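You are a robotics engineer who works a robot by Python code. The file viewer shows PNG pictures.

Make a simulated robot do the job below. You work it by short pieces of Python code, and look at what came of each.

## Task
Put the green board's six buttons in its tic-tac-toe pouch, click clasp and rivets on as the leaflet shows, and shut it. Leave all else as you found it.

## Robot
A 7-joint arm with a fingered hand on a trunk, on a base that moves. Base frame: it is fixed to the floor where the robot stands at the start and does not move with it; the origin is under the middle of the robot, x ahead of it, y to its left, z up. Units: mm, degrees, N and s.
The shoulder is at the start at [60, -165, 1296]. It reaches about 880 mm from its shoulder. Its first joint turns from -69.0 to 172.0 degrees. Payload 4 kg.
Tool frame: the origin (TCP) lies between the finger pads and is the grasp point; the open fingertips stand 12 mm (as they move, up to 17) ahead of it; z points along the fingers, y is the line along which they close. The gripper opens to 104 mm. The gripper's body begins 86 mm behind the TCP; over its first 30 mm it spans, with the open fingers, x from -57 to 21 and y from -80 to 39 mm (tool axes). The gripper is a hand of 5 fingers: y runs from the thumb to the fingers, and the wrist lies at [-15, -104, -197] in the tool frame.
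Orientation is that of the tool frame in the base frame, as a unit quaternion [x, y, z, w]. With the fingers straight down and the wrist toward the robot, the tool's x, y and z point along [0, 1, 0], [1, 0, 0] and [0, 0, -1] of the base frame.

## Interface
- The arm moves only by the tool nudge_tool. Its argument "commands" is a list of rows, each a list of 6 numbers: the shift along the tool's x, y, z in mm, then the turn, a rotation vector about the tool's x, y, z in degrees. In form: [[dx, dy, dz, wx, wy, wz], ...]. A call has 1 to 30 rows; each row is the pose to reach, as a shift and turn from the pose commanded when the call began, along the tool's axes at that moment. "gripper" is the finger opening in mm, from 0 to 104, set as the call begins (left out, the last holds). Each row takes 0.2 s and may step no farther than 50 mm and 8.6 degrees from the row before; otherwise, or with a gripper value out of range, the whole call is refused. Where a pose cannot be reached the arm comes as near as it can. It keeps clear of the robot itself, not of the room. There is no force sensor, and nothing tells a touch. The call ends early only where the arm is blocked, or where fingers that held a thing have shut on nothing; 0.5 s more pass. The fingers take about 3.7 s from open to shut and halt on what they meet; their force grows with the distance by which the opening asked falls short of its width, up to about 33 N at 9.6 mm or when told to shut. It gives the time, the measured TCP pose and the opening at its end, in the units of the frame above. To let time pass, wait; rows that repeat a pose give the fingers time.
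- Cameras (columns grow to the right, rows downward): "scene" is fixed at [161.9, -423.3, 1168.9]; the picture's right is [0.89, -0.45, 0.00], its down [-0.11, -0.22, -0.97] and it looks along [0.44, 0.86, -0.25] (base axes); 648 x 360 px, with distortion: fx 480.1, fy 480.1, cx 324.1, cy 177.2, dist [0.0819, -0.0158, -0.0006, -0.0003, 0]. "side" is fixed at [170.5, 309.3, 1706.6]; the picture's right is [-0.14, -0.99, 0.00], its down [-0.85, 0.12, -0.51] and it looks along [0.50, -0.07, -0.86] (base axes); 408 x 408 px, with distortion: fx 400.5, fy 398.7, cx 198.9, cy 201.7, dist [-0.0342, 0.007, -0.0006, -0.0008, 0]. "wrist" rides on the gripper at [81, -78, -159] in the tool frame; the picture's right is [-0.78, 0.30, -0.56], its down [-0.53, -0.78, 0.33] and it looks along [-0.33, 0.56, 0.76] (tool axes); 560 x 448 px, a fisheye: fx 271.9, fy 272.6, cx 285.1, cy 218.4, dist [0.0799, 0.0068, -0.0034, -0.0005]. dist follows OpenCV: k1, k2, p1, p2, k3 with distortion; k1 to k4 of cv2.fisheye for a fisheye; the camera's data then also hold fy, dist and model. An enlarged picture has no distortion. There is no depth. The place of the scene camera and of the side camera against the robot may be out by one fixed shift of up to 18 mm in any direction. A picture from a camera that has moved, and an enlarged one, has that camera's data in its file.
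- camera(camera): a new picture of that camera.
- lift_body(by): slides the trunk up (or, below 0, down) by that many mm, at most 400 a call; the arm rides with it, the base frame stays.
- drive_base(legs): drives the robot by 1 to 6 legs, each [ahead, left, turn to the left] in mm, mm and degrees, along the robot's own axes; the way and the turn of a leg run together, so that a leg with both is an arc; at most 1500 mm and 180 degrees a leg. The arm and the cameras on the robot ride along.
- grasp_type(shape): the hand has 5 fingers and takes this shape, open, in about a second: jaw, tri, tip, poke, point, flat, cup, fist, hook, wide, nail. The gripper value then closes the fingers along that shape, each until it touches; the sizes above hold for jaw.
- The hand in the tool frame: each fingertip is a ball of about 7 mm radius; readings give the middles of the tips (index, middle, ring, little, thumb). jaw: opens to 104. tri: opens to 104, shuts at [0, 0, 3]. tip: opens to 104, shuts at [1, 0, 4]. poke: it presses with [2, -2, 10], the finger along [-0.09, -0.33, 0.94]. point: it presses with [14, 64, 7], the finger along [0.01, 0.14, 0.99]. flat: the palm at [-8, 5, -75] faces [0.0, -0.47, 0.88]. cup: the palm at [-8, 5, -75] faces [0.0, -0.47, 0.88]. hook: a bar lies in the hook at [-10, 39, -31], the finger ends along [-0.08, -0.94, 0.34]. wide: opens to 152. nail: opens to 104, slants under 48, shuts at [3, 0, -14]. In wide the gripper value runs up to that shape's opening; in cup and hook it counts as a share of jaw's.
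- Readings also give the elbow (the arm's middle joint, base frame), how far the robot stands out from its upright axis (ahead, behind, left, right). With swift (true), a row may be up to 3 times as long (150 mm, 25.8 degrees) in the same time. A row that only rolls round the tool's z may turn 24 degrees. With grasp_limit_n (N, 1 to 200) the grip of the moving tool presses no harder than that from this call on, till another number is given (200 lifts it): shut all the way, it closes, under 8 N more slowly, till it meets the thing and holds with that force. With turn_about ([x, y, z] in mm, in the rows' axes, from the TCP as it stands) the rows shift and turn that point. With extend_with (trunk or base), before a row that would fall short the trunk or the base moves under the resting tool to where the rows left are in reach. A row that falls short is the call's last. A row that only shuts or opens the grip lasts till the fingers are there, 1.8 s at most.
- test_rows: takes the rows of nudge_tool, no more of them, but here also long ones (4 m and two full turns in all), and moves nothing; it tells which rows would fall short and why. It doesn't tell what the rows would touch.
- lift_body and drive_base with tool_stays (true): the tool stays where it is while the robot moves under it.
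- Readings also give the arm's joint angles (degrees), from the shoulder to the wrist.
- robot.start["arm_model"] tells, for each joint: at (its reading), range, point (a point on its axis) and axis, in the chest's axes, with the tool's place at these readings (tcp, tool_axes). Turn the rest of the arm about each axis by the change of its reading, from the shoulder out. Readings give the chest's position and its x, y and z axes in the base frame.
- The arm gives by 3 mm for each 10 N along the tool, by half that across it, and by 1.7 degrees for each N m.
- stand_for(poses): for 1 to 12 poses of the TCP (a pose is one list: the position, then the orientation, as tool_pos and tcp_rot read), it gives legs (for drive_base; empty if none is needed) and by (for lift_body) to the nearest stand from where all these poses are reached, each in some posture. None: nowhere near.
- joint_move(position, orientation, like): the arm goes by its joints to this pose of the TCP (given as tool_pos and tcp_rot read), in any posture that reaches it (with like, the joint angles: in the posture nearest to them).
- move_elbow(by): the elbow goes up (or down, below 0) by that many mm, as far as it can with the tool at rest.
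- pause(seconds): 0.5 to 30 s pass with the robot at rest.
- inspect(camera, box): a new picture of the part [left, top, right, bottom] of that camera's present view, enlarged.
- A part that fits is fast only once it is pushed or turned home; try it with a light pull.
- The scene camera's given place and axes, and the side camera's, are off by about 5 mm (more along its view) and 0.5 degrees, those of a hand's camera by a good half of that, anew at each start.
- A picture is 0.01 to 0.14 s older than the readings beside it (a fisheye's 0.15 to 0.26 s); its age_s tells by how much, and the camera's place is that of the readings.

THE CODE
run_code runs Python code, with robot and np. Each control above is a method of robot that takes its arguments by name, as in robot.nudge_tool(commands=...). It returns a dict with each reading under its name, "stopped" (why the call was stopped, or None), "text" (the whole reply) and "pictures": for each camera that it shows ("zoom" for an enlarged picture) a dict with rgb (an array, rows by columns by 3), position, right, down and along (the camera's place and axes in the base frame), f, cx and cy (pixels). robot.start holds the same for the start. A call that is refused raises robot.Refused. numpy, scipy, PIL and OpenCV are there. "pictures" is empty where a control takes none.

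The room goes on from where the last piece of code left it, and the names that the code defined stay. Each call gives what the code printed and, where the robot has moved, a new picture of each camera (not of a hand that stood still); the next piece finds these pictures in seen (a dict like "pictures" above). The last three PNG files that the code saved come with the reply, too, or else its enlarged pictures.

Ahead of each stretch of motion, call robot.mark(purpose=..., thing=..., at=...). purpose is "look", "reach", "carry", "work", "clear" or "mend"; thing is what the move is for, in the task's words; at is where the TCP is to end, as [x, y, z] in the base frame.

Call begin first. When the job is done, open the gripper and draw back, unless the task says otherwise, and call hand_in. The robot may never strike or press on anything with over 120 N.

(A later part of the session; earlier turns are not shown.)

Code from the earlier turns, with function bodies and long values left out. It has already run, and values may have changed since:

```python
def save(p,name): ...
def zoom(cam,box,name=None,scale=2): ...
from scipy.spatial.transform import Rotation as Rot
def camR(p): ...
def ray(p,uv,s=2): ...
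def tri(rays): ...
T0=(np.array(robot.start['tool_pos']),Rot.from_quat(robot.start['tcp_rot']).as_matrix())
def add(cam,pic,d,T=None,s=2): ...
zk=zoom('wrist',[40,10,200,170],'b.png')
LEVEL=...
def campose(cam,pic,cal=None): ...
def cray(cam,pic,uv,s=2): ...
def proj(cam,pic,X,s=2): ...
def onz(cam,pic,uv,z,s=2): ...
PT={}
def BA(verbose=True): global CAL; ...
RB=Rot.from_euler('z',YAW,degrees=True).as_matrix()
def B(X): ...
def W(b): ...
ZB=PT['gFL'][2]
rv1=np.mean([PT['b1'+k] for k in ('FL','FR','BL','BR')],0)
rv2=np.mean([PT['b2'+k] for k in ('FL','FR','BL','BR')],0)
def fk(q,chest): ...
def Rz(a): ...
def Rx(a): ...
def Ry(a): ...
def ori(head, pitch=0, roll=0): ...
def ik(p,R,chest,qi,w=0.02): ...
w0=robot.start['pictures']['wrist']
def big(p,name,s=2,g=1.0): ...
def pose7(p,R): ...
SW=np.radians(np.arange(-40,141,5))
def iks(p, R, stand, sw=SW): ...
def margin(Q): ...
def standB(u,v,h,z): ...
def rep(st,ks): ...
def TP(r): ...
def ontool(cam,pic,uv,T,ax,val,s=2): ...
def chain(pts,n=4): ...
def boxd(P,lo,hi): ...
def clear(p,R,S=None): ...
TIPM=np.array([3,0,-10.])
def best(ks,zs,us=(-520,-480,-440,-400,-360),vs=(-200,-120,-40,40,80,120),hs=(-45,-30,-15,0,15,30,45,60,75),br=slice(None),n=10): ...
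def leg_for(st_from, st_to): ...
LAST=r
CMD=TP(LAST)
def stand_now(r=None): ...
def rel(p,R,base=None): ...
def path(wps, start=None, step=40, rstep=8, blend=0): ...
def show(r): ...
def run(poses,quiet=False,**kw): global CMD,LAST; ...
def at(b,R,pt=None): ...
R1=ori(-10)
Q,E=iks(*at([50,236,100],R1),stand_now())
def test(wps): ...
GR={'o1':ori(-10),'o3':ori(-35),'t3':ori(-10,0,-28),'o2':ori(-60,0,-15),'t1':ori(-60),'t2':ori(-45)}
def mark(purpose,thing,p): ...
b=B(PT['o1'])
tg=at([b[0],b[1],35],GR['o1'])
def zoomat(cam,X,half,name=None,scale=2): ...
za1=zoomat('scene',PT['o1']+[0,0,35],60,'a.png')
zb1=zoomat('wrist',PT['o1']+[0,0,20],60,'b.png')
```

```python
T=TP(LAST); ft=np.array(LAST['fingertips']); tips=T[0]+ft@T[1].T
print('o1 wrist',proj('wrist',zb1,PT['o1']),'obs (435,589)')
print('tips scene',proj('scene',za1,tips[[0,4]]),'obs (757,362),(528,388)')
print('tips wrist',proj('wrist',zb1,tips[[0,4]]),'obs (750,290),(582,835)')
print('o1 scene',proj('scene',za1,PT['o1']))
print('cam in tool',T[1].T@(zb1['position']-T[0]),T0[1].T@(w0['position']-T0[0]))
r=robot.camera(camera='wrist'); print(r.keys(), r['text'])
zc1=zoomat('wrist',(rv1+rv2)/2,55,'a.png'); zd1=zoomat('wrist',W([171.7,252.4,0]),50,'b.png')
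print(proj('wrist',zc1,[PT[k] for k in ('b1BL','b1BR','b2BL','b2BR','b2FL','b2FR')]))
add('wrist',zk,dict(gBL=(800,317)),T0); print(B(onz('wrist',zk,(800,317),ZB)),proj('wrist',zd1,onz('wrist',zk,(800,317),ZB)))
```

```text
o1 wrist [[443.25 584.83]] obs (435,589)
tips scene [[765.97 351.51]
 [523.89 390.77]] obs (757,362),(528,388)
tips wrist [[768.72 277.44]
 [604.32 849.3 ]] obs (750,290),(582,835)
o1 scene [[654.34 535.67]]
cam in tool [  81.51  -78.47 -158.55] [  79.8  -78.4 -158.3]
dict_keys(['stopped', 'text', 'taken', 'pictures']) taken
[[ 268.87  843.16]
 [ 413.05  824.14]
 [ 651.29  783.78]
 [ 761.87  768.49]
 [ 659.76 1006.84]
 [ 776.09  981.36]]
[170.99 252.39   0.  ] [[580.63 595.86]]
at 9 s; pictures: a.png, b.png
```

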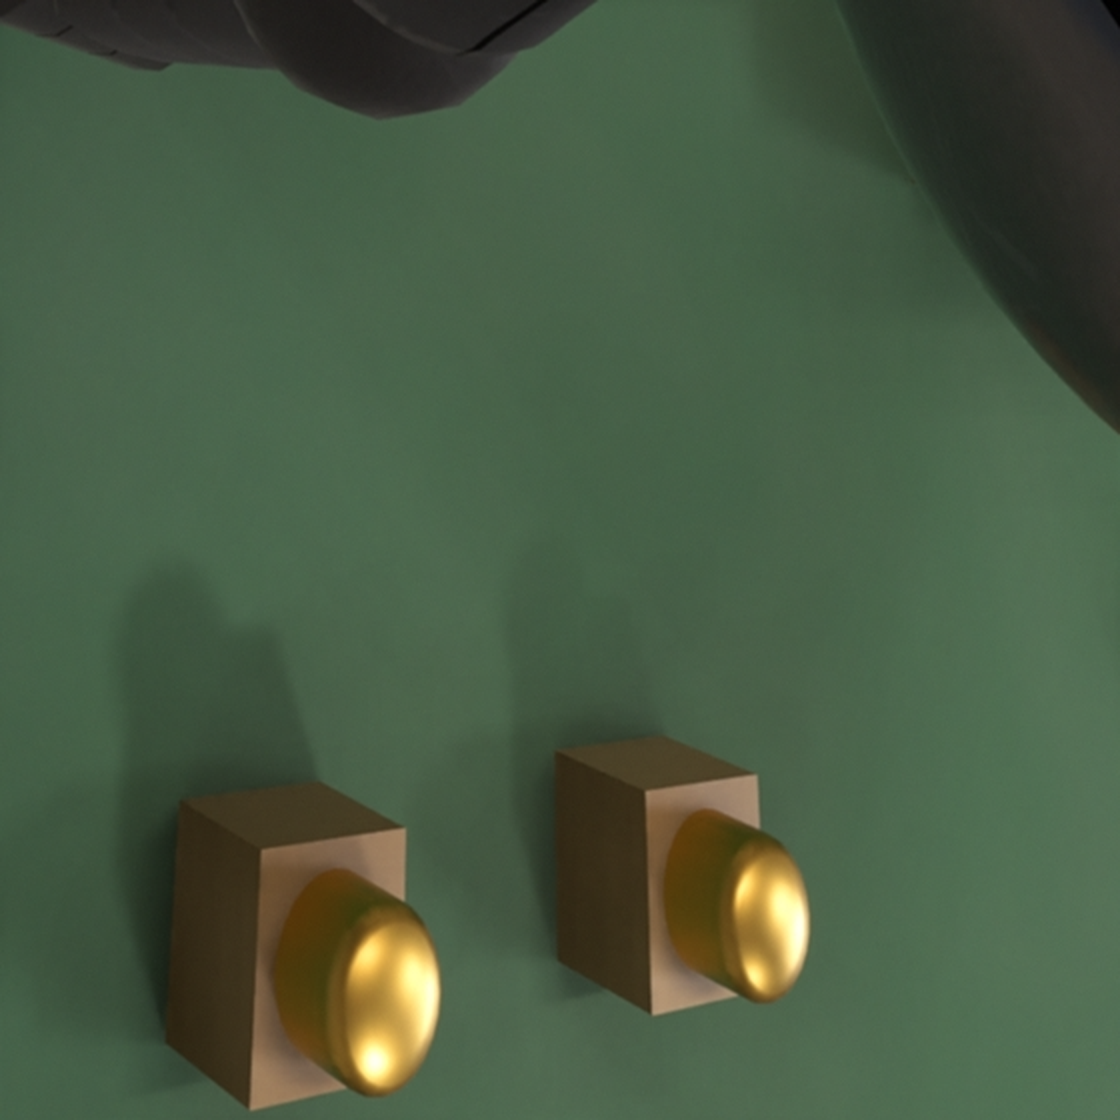

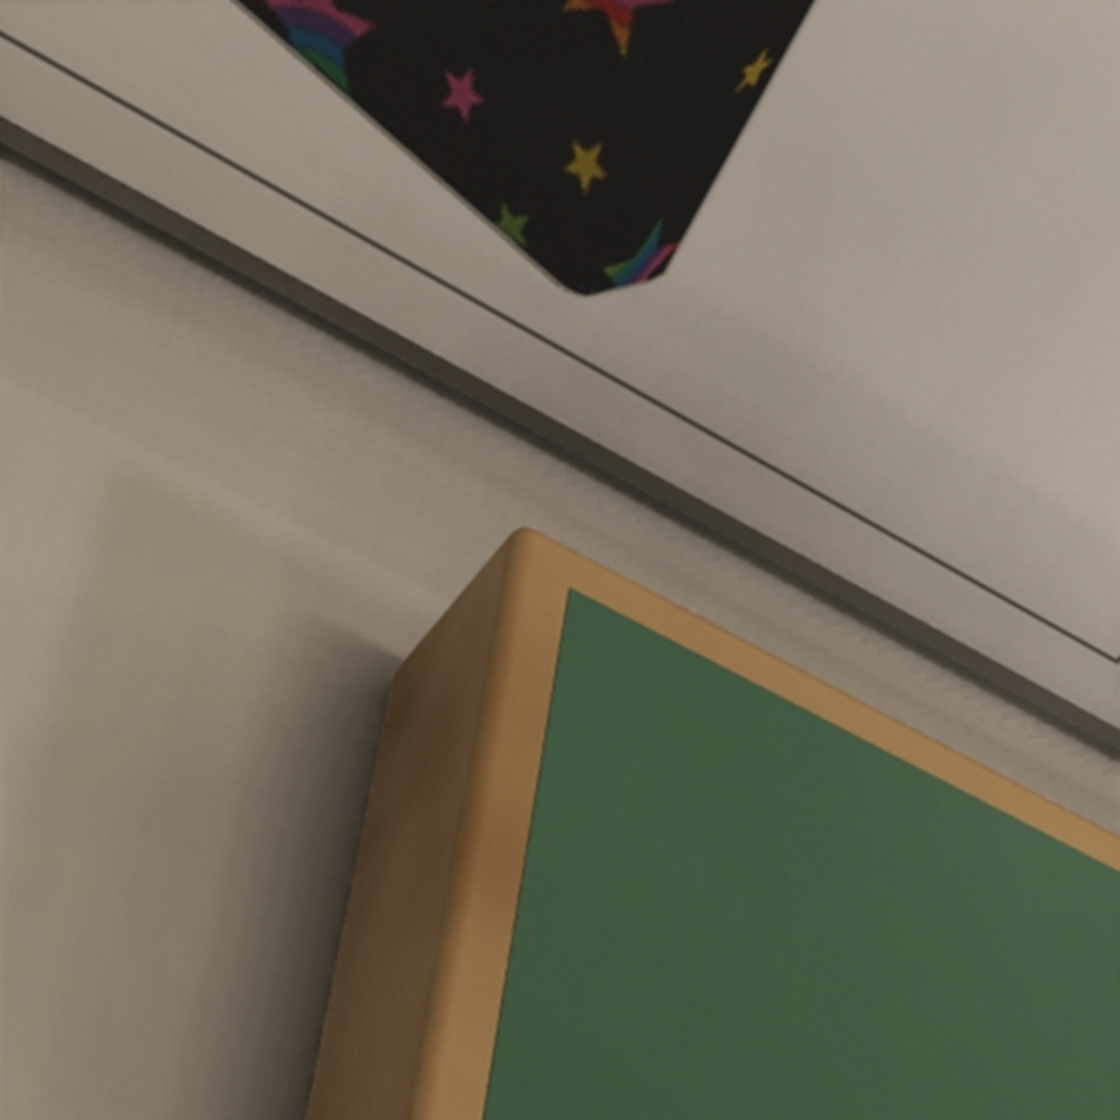

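```python
add('wrist',zb1,dict(o1=(435,589)));add('wrist',zc1,dict(b1BL=(261,849),b1BR=(406,827),b2BL=(645,791),b2BR=(757,774),b2FL=(652,1015),b1FL=(250,1110)));add('wrist',zd1,dict(gBL=(569,588)));LEVEL[2].append('gBL')
add('scene',za1,dict(o1=(654,536)))
BA(False); print(PT['o1'],PT['gFL'],PT['eL'])
CIT=[]
def cit(pic,r): 
    T=TP(r); CIT.append(np.r_[T[1].T@(pic['position']-T[0]),Rot.from_matrix(T[1].T@camR(pic)).as_rotvec()])
cit(w0,robot.start);cit(zb1,LAST)
TIPM=np.array([1.8,-0.6,-14.7])
CMD=(CMD[0]+0.8*(TP(LAST)[0]-CMD[0]),CMD[1])
b=B(PT['o1'])
run(path([(*at([b[0],b[1],14],GR['o1']),13),(*at([b[0],b[1],5.5],GR['o1']),5)]))
za1=zoomat('scene',PT['o1']+[0,0,15],50,'a.png')
run([CMD],gripper=0,grasp_limit_n=5)
za2=zoomat('scene',PT['o1']+[0,0,15],50,'b.png'); zb2=zoomat('wrist',PT['o1'],50,'c.png'); cit(zb2,LAST)
```

```text
{'scene': array([-3.96, -9.5 ,  5.65, -0.04, -0.47, -0.32]), 'side': array([-7.18,  0.48, -6.18,  0.27, -0.03, -0.11]), 'wrist': array([ 0.45, -0.35, -0.95,  0.19,  0.02,  0.13])} shift [-1.44  7.41  6.33] cost 31.39508727654676 sd wrist [1.54 1.22 1.11 0.08 0.08 0.04]
[473.26 439.88 833.1 ] [310.44 407.87 828.37] [482.02 237.48 978.68]
t 10.1 stopped None tcpB [ 49.59 235.36  -6.27] err [0.05 0.92 2.93] roterrB [-0.3  -0.17  0.18] grip 31.2
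  q [16.8, 2.0, -33.1, 68.4, 154.4, 69.0, -104.7] elbowB [-257.   11.  260.] chest z 1405.4
  idx [  2.1  23.5 -14.5] thumb [  1.  -24.8 -15. ] B: [ 72.8  231.46   8.31] [ 25.83 242.75   8.62]
t 11.6 stopped None tcpB [ 49.51 235.8   -7.37] err [-0.02  1.36  1.83] roterrB [-0.26 -0.01  0.18] grip 16.6
  q [16.9, 2.0, -33.1, 68.3, 154.5, 68.9, -104.7] elbowB [-257.   11.  260.] chest z 1405.3
  idx [  2.7  15.3 -14.4] thumb [  3.6 -16.4 -15.3] B: [ 64.99 234.56   7.03] [ 34.57 243.54   7.89]
at 12 s; pictures: scene, wrist, side, a.png, b.png, c.png
```

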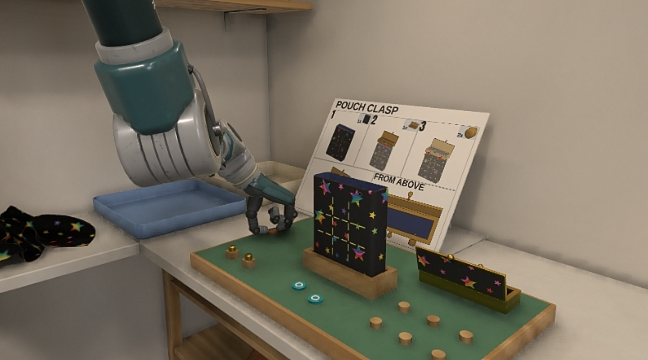

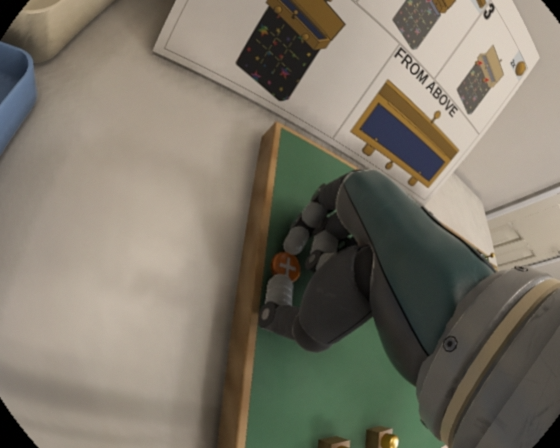

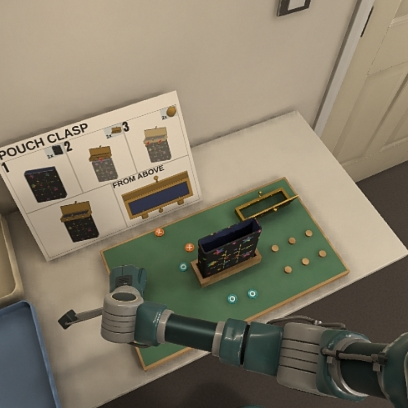

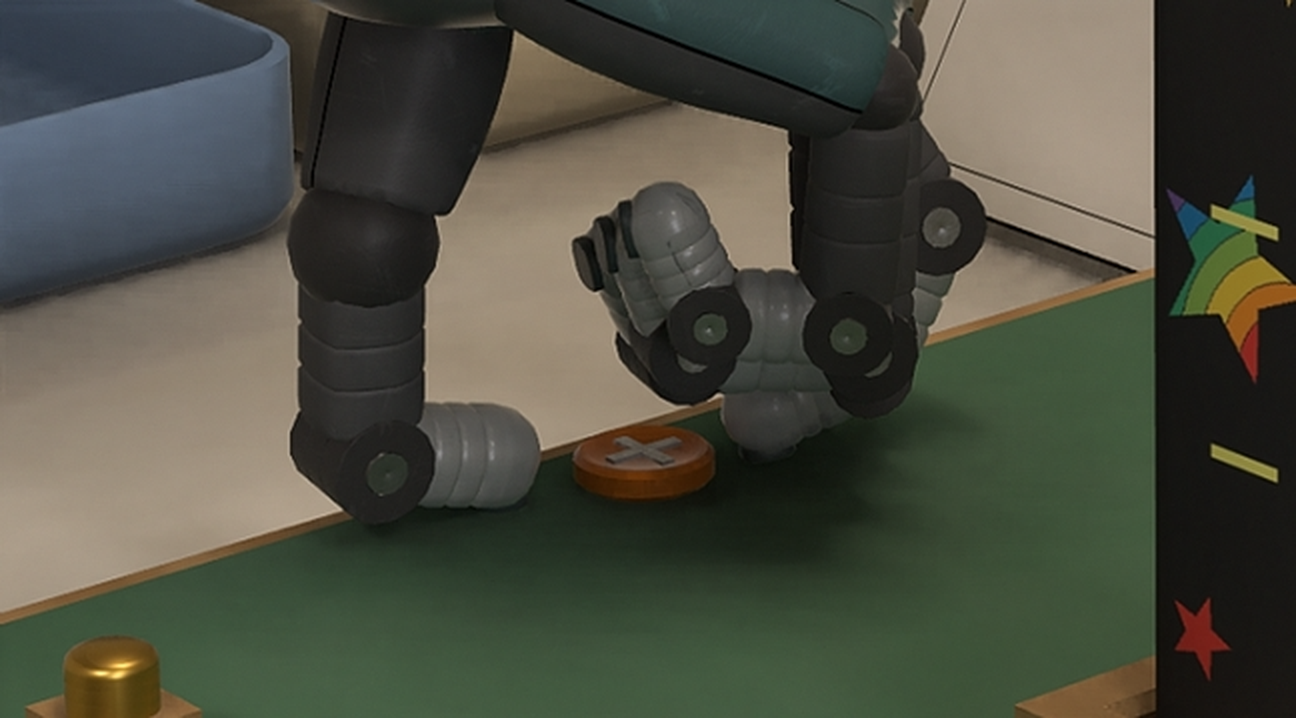

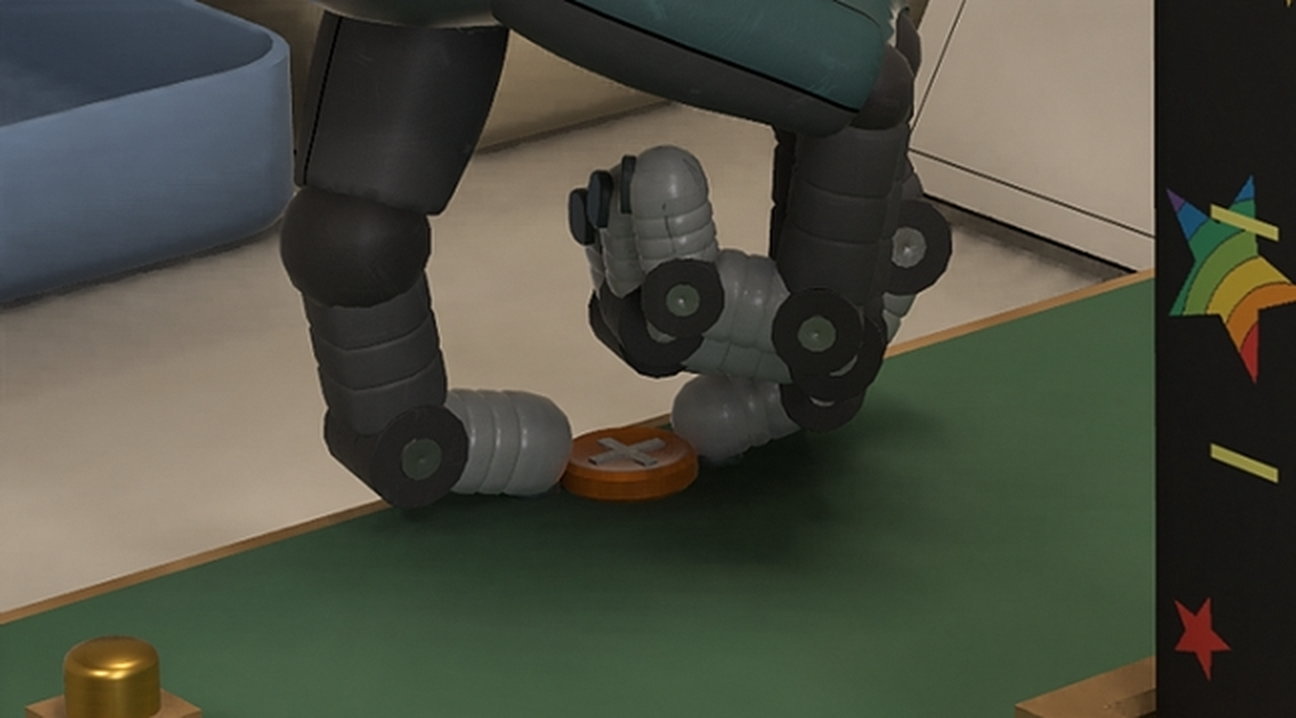

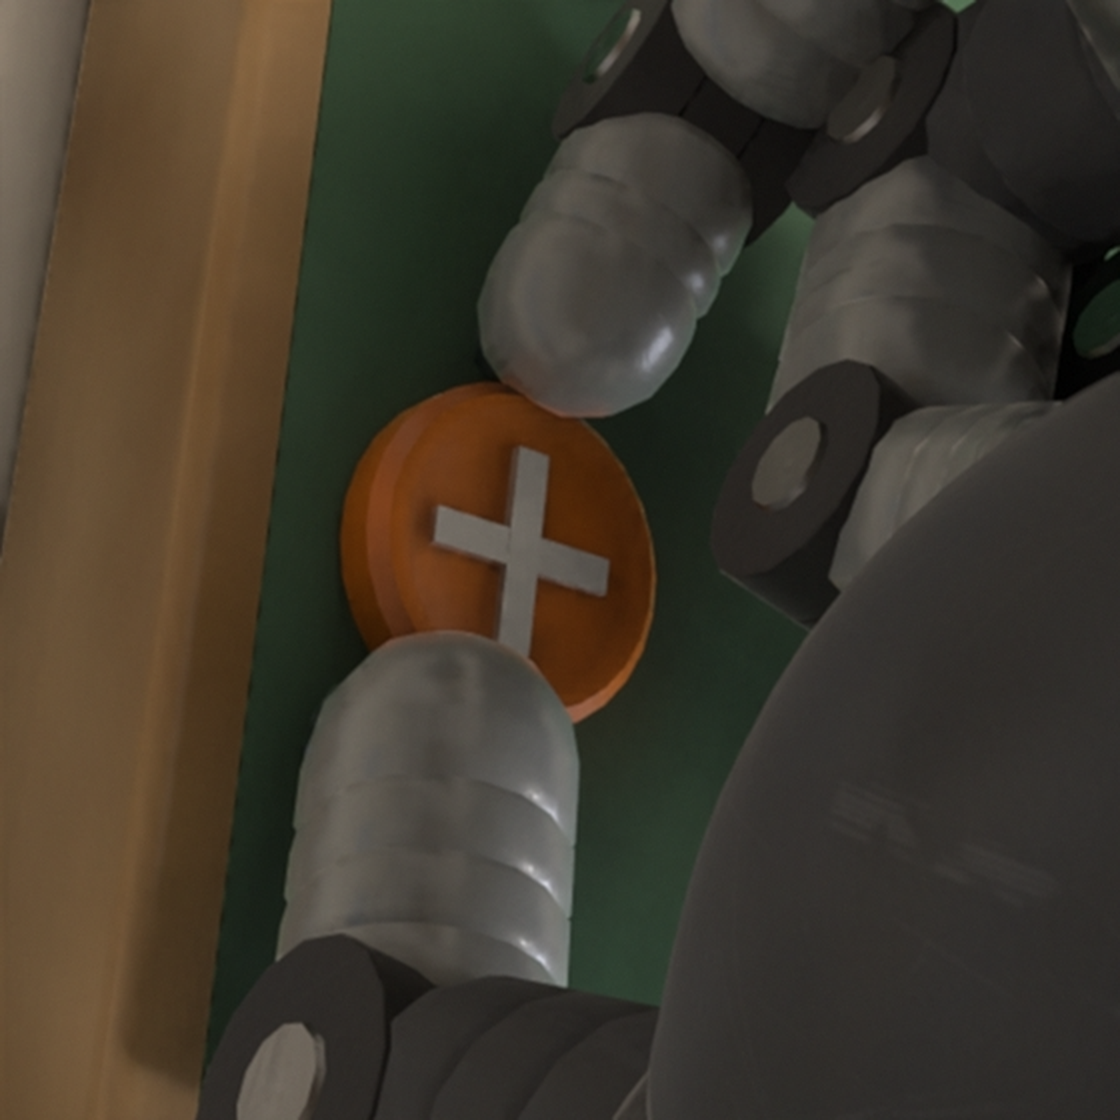

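```python
DROPR=ori(-50)
mark('carry','button',at([18,10,178],DROPR)[0])
run(path([(CMD[0]+[0,0,24],CMD[1],8)]))
def tipmid(r=None):
    r=r or LAST; T=TP(r); ft=np.array(r['fingertips']); return T[0]+T[1]@(ft[0]+ft[4])/2
za2=zoomat('scene',tipmid(),50,'b.png'); zb2=zoomat('wrist',tipmid(),50,'c.png'); cit(zb2,LAST)
```

```text
t 13.0 stopped stopped in row 3: the held thing left the tool; the commanded pose is now the measured one tcpB [ 50.44 234.38  16.13] err [ 0.91 -0.06  1.33] roterrB [-0.26 -0.01  0.18] grip 4.5
  q [16.7, 3.2, -33.6, 73.5, 156.1, 73.0, -106.5] elbowB [-257.    2.  255.] chest z 1405.4
  idx [  4.4   6.9 -13.7] thumb [  3.1 -10.8 -15.2] B: [ 58.24 236.93  29.82] [ 40.79 240.2   31.3 ]
clock: 13.0
tool_pos: [474.8, 438.3, 844.5]
tcp_rot: [0.696, 0.718, -0.001, 0.002]
grip_width: 4.5
shape: nail
fingertips: [[4.4, 6.9, -13.7], [-8.9, -4.3, -47.6], [-24.2, -6.9, -56.6], [-36.0, -7.9, -61.6], [3.1, -10.8, -15.2]]
joint angles: [16.7, 3.2, -33.6, 73.5, 156.1, 73.0, -106.5]
elbow: [247.0, 127.8, 1083.0]
joints allow a turn about the tool's z of: [80.0, -20.0]
trunk travel left (down, up): [-901.0, 9.0]
robot x, y, heading: [1.3, 160.1, 37.3]
stands out: [591.0, 240.0, 240.0, 247.0]
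chest position: [8.0, 158.3, 1405.4]
chest axes: [[0.7934, 0.6087, -0.002], [-0.6087, 0.7934, 0.0013], [0.0024, 0.0002, 1.0]]
stopped in row 3: the held thing left the tool; the commanded pose is now the measured one
Traceback (most recent call last):
  File "code23", line 4, in <module>
    run(path([(CMD[0]+[0,0,24],CMD[1],8)]))
    ~~~^^^^^^^^^^^^^^^^^^^^^^^^^^^^^^^^^^^^
  File "code18", line 35, in run
    print(r['text']); CMD=T; raise RuntimeError('stopped')
                             ^^^^^^^^^^^^^^^^^^^^^^^^^^^^^
RuntimeError: stopped
at 13 s; pictures: scene, wrist, side
```

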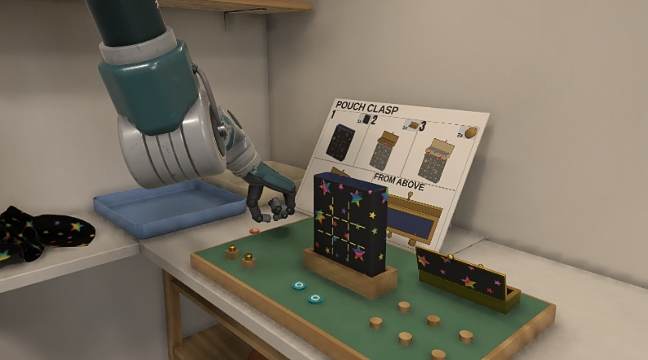

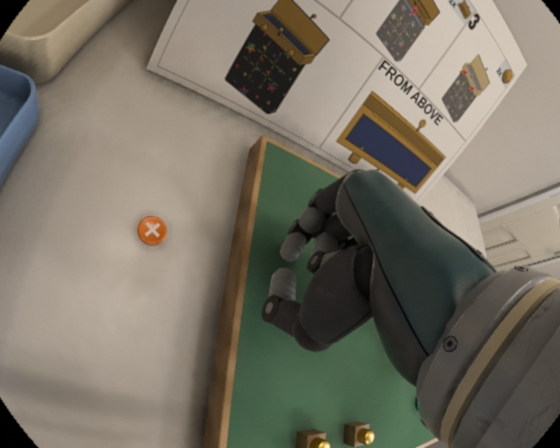

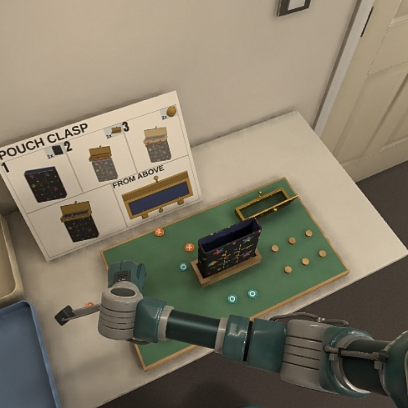

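```python
def tipmid(r=None):
    r=r or LAST; T=TP(r); ft=np.array(r['fingertips']); return T[0]+T[1]@(ft[0]+ft[4])/2
cit(seen['wrist'],LAST)
print(np.array(CIT)*[1,1,1,57.3,57.3,57.3])
def toolfromcam(pic):
    m=np.mean(CIT,0); R=camR(pic)@Rot.from_rotvec(m[3:]).as_matrix().T; return pic['position']-R@m[:3],R
Tg=toolfromcam(zb2); print('tool at grasp',B(Tg[0]))
bt,e=tri([cray('wrist',zb2,(522,551)),cray('scene',za2,(627,452))]); print('button',B(bt),e,'in tool',Tg[1].T@(bt-Tg[0]))
for n,a,b_ in [('idx',(588,312),(714,417)),('thumb',(440,770),(527,442))]:
    x,e=tri([cray('wrist',zb2,a),cray('scene',za2,b_)]); print(n,B(x),e,'in tool',Tg[1].T@(x-Tg[0]))
p=onz('wrist',seen['wrist'],(152,230),ZB-19,1); print(B(p))
za3=zoomat('scene',p,50,'a.png'); zb3=zoomat('wrist',p,50,'b.png'); za4=zoomat('scene',tipmid(),40,'c.png')
```

```text
[[  79.8   -78.4  -158.3   -38.58   38.43  143.64]
 [  81.51  -78.47 -158.55  -38.76   38.52  143.72]
 [  80.8   -78.09 -157.95  -38.51   38.6   143.72]
 [  80.95  -79.69 -157.85  -38.62   38.61  143.63]]
tool at grasp [ 50.2  235.92  -7.69]
button [ 48.19 238.55   4.01] [0.2, 0.2] in tool [  1.99  -2.6  -11.71]
idx [ 63.92 236.64   6.43] [0.3, 0.3] in tool [  4.17  13.1  -14.11]
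thumb [ 33.27 244.87   7.43] [0.2, 0.2] in tool [  4.28 -18.63 -15.16]
[ 61.54 324.34 -18.8 ]
at 13 s; pictures: a.png, b.png, c.png
```

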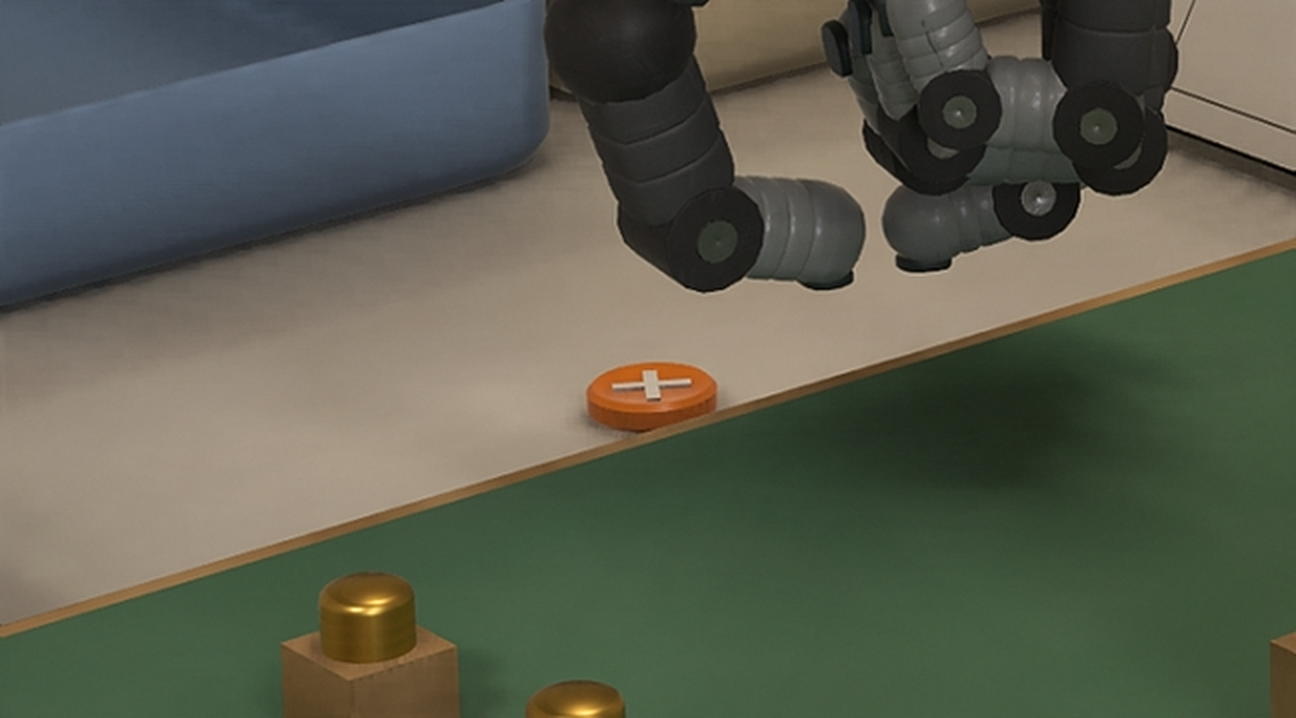

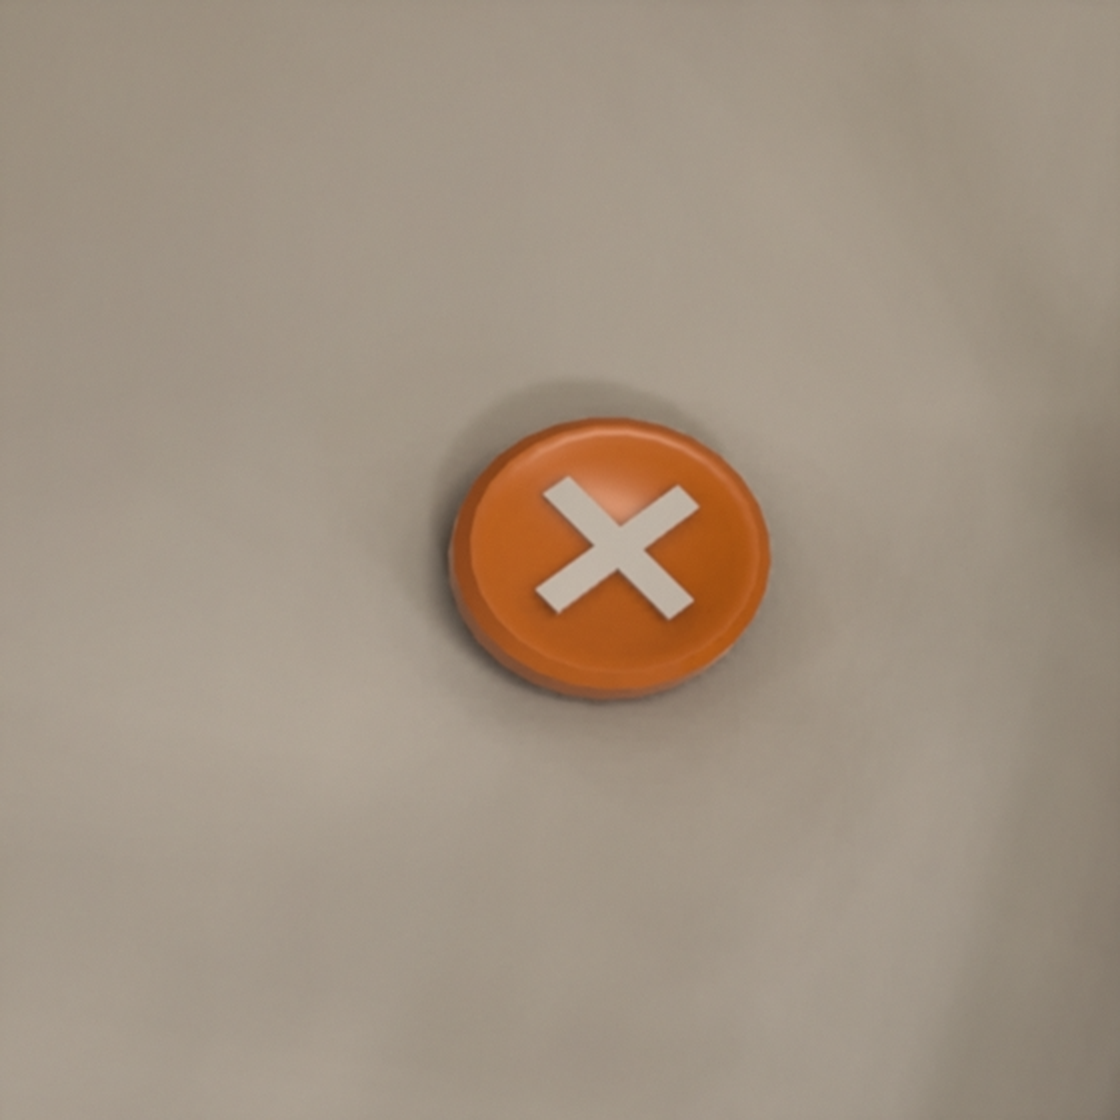

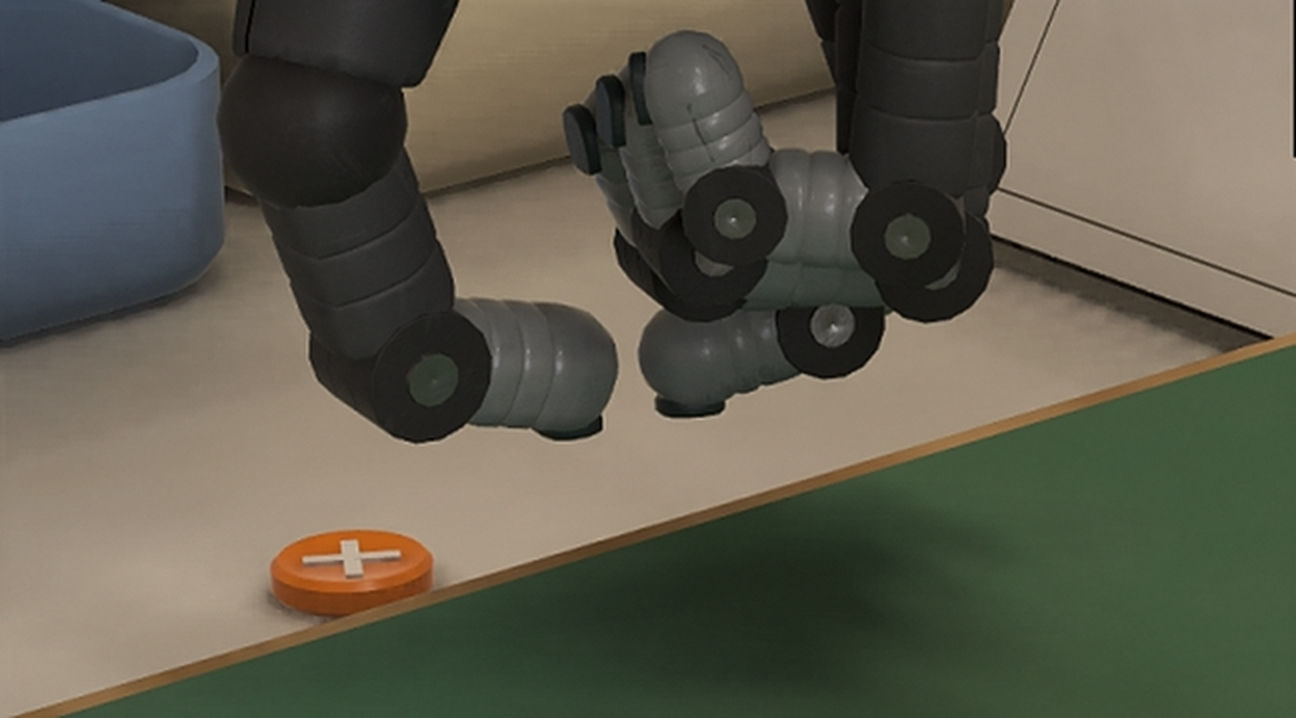

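```python
x,e=tri([cray('wrist',zb3,(620,548)),cray('scene',za3,(652,384))]); print(B(x),e); b=B(x)
zs=b[2]-4.5
TIPM=np.array([4.0,-2.0,-14.7])
tg=at([b[0],b[1],zs+17],GR['o1']); mark('mend','button',tg[0])
run(path([(*at([b[0],b[1]-8,28],GR['o1']),25),(*tg,10)],blend=1),gripper=32)
zb4=zoomat('wrist',tipmid(),50,'b.png'); cit(zb4,LAST); Tc=toolfromcam(zb4); print('cam err',(Tc[0]-CMD[0])@RB, proj('wrist',zb4,x), 'btn in tool',Tc[1].T@(x-Tc[0]))
```

```text
[ 63.19 323.78 -23.07] [0.2, 0.2]
t 15.1 stopped None tcpB [ 63.71 319.85 -24.97] err [-0.37  0.45  0.3 ] roterrB [-0.3  -0.17  0.18] grip 31.1
  q [33.6, -5.7, -51.3, 41.2, 163.6, 64.5, -89.1] elbowB [-198.   87.  303.] chest z 1404.5
  idx [  2.   23.3 -13.7] thumb [  2.5 -24.1 -14.7] B: [ 86.71 315.89 -11.19] [ 41.01 328.5  -10.39]
cam err [0.1  0.65 0.87] [[426.25 580.95]] btn in tool [ 3.35 -1.91 -1.35]
at 15 s; pictures: scene, wrist, side, b.png
```

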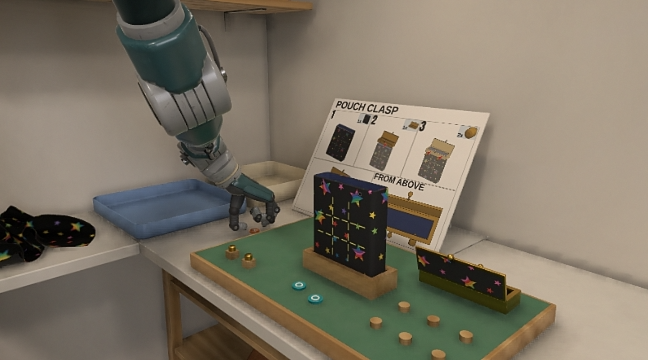

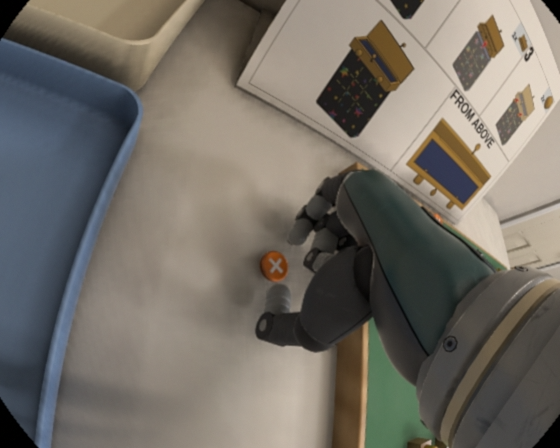

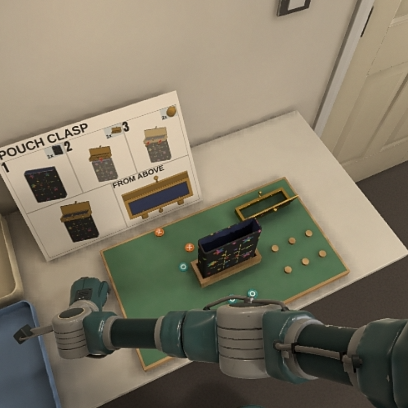

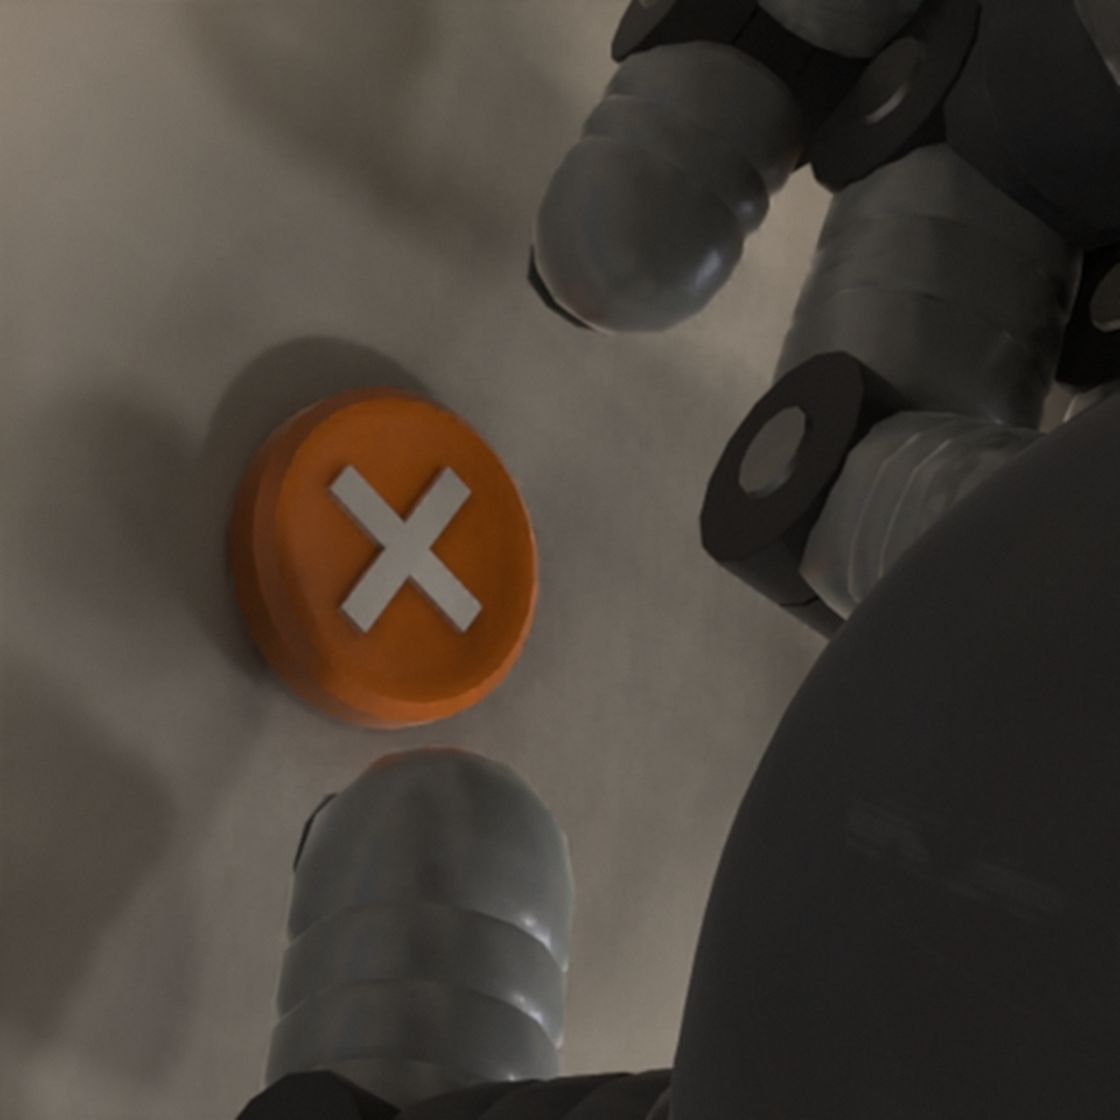

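```python
za4=zoomat('scene',tipmid(),50,'a.png')
for n,a in [('idx',(640,232)),('thumb',(432,885))]:
    p=ontool('wrist',zb4,a,Tc,2,-14.2 if n=='idx' else -15.0); print(n,p,proj('scene',za4,Tc[0]+Tc[1]@p))
print(ontool('wrist',zb4,(407,548),Tc,2,-1.35),proj('scene',za4,x))
```

```text
idx [  3.34  21.3  -14.2 ] [[768.59 333.5 ]]
thumb [  3.36 -24.56 -15.  ] [[505.49 374.09]]
[ 5.44 -0.61 -1.35] [[639.82 429.28]]
at 15 s; pictures: a.png
```

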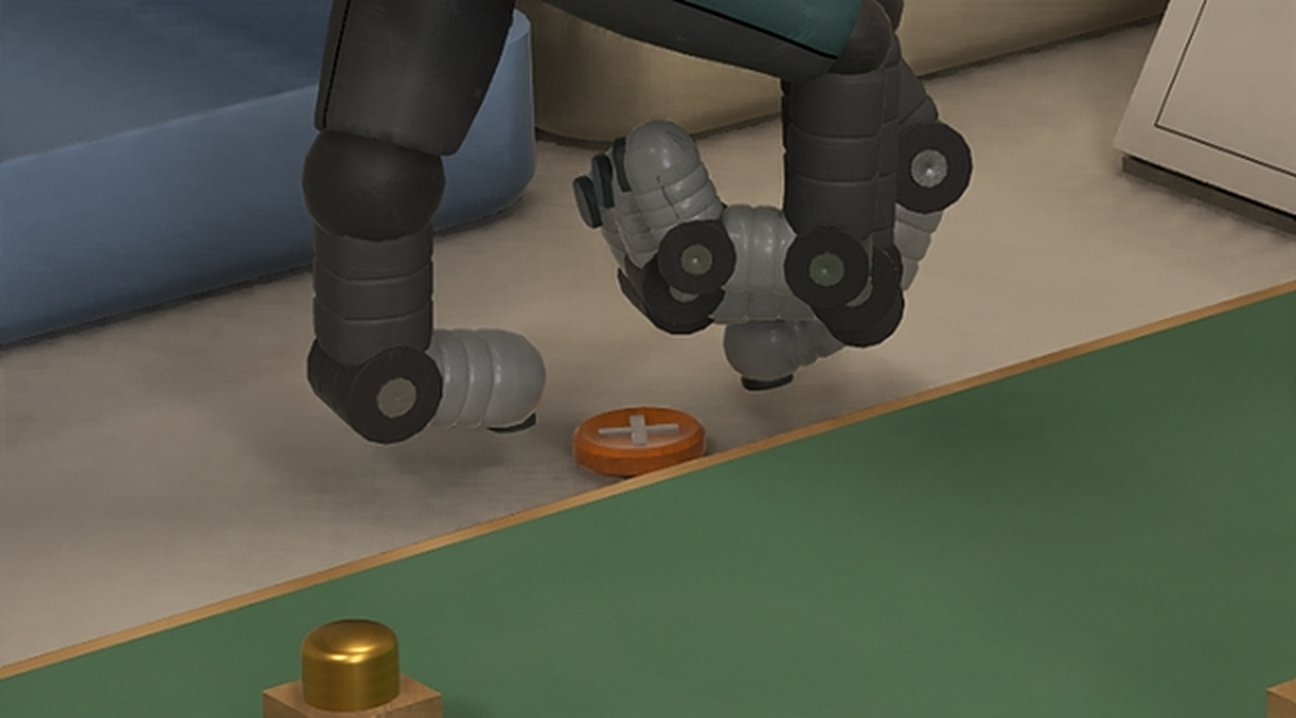

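```python
xb=tri([cray('wrist',zb4,(407,548)),cray('scene',za4,(639,430))])[0]
xi=tri([cray('wrist',zb4,(640,232)),cray('scene',za4,(764,342))])[0]; xt=tri([cray('wrist',zb4,(432,885)),cray('scene',za4,(500,378))])[0]
d=Tc[1].T@(xb-(xi+xt)/2); print(d,B(xb))
corr=np.array([d[0]-0.6,d[1]+0.5,d[2]+4.5-3.5]); print(corr)
run(path([(CMD[0]+CMD[1]@(corr*[1,1,0.5]),CMD[1],8),(CMD[0]+CMD[1]@corr,CMD[1],4)]))
zb5=zoomat('wrist',tipmid(),50,'a.png')
run([CMD],gripper=0,grasp_limit_n=5)
za6=zoomat('scene',tipmid(),50,'b.png'); zb6=zoomat('wrist',tipmid(),50,'c.png'); cit(zb6,LAST)
```

```text
[ 2.04  1.12 13.3 ] [ 64.68 325.42 -23.72]
[ 1.44  1.62 14.3 ]
t 16.0 stopped None tcpB [ 66.44 320.6  -37.07] err [0.42 0.23 2.49] roterrB [ 0.01 -0.26  0.02] grip 32.2
  q [35.2, -7.8, -51.1, 34.4, 162.7, 60.5, -87.5] elbowB [-200.   97.  308.] chest z 1404.7
  idx [  2.   22.6 -14.9] thumb [  2.5 -24.1 -14.7] B: [ 88.73 316.69 -22.08] [ 43.74 329.24 -22.47]
t 17.6 stopped None tcpB [ 67.1  321.76 -36.07] err [1.08 1.39 3.49] roterrB [-0.09 -0.31  0.18] grip 18.4
  q [35.2, -7.9, -51.1, 34.3, 162.7, 60.4, -87.5] elbowB [-200.   97.  308.] chest z 1405.3
  idx [  3.   16.2 -13.9] thumb [  3.9 -17.  -14.6] B: [ 83.45 320.54 -22.08] [ 51.59 329.9  -21.57]
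at 18 s; pictures: scene, wrist, side, a.png, b.png, c.png
```

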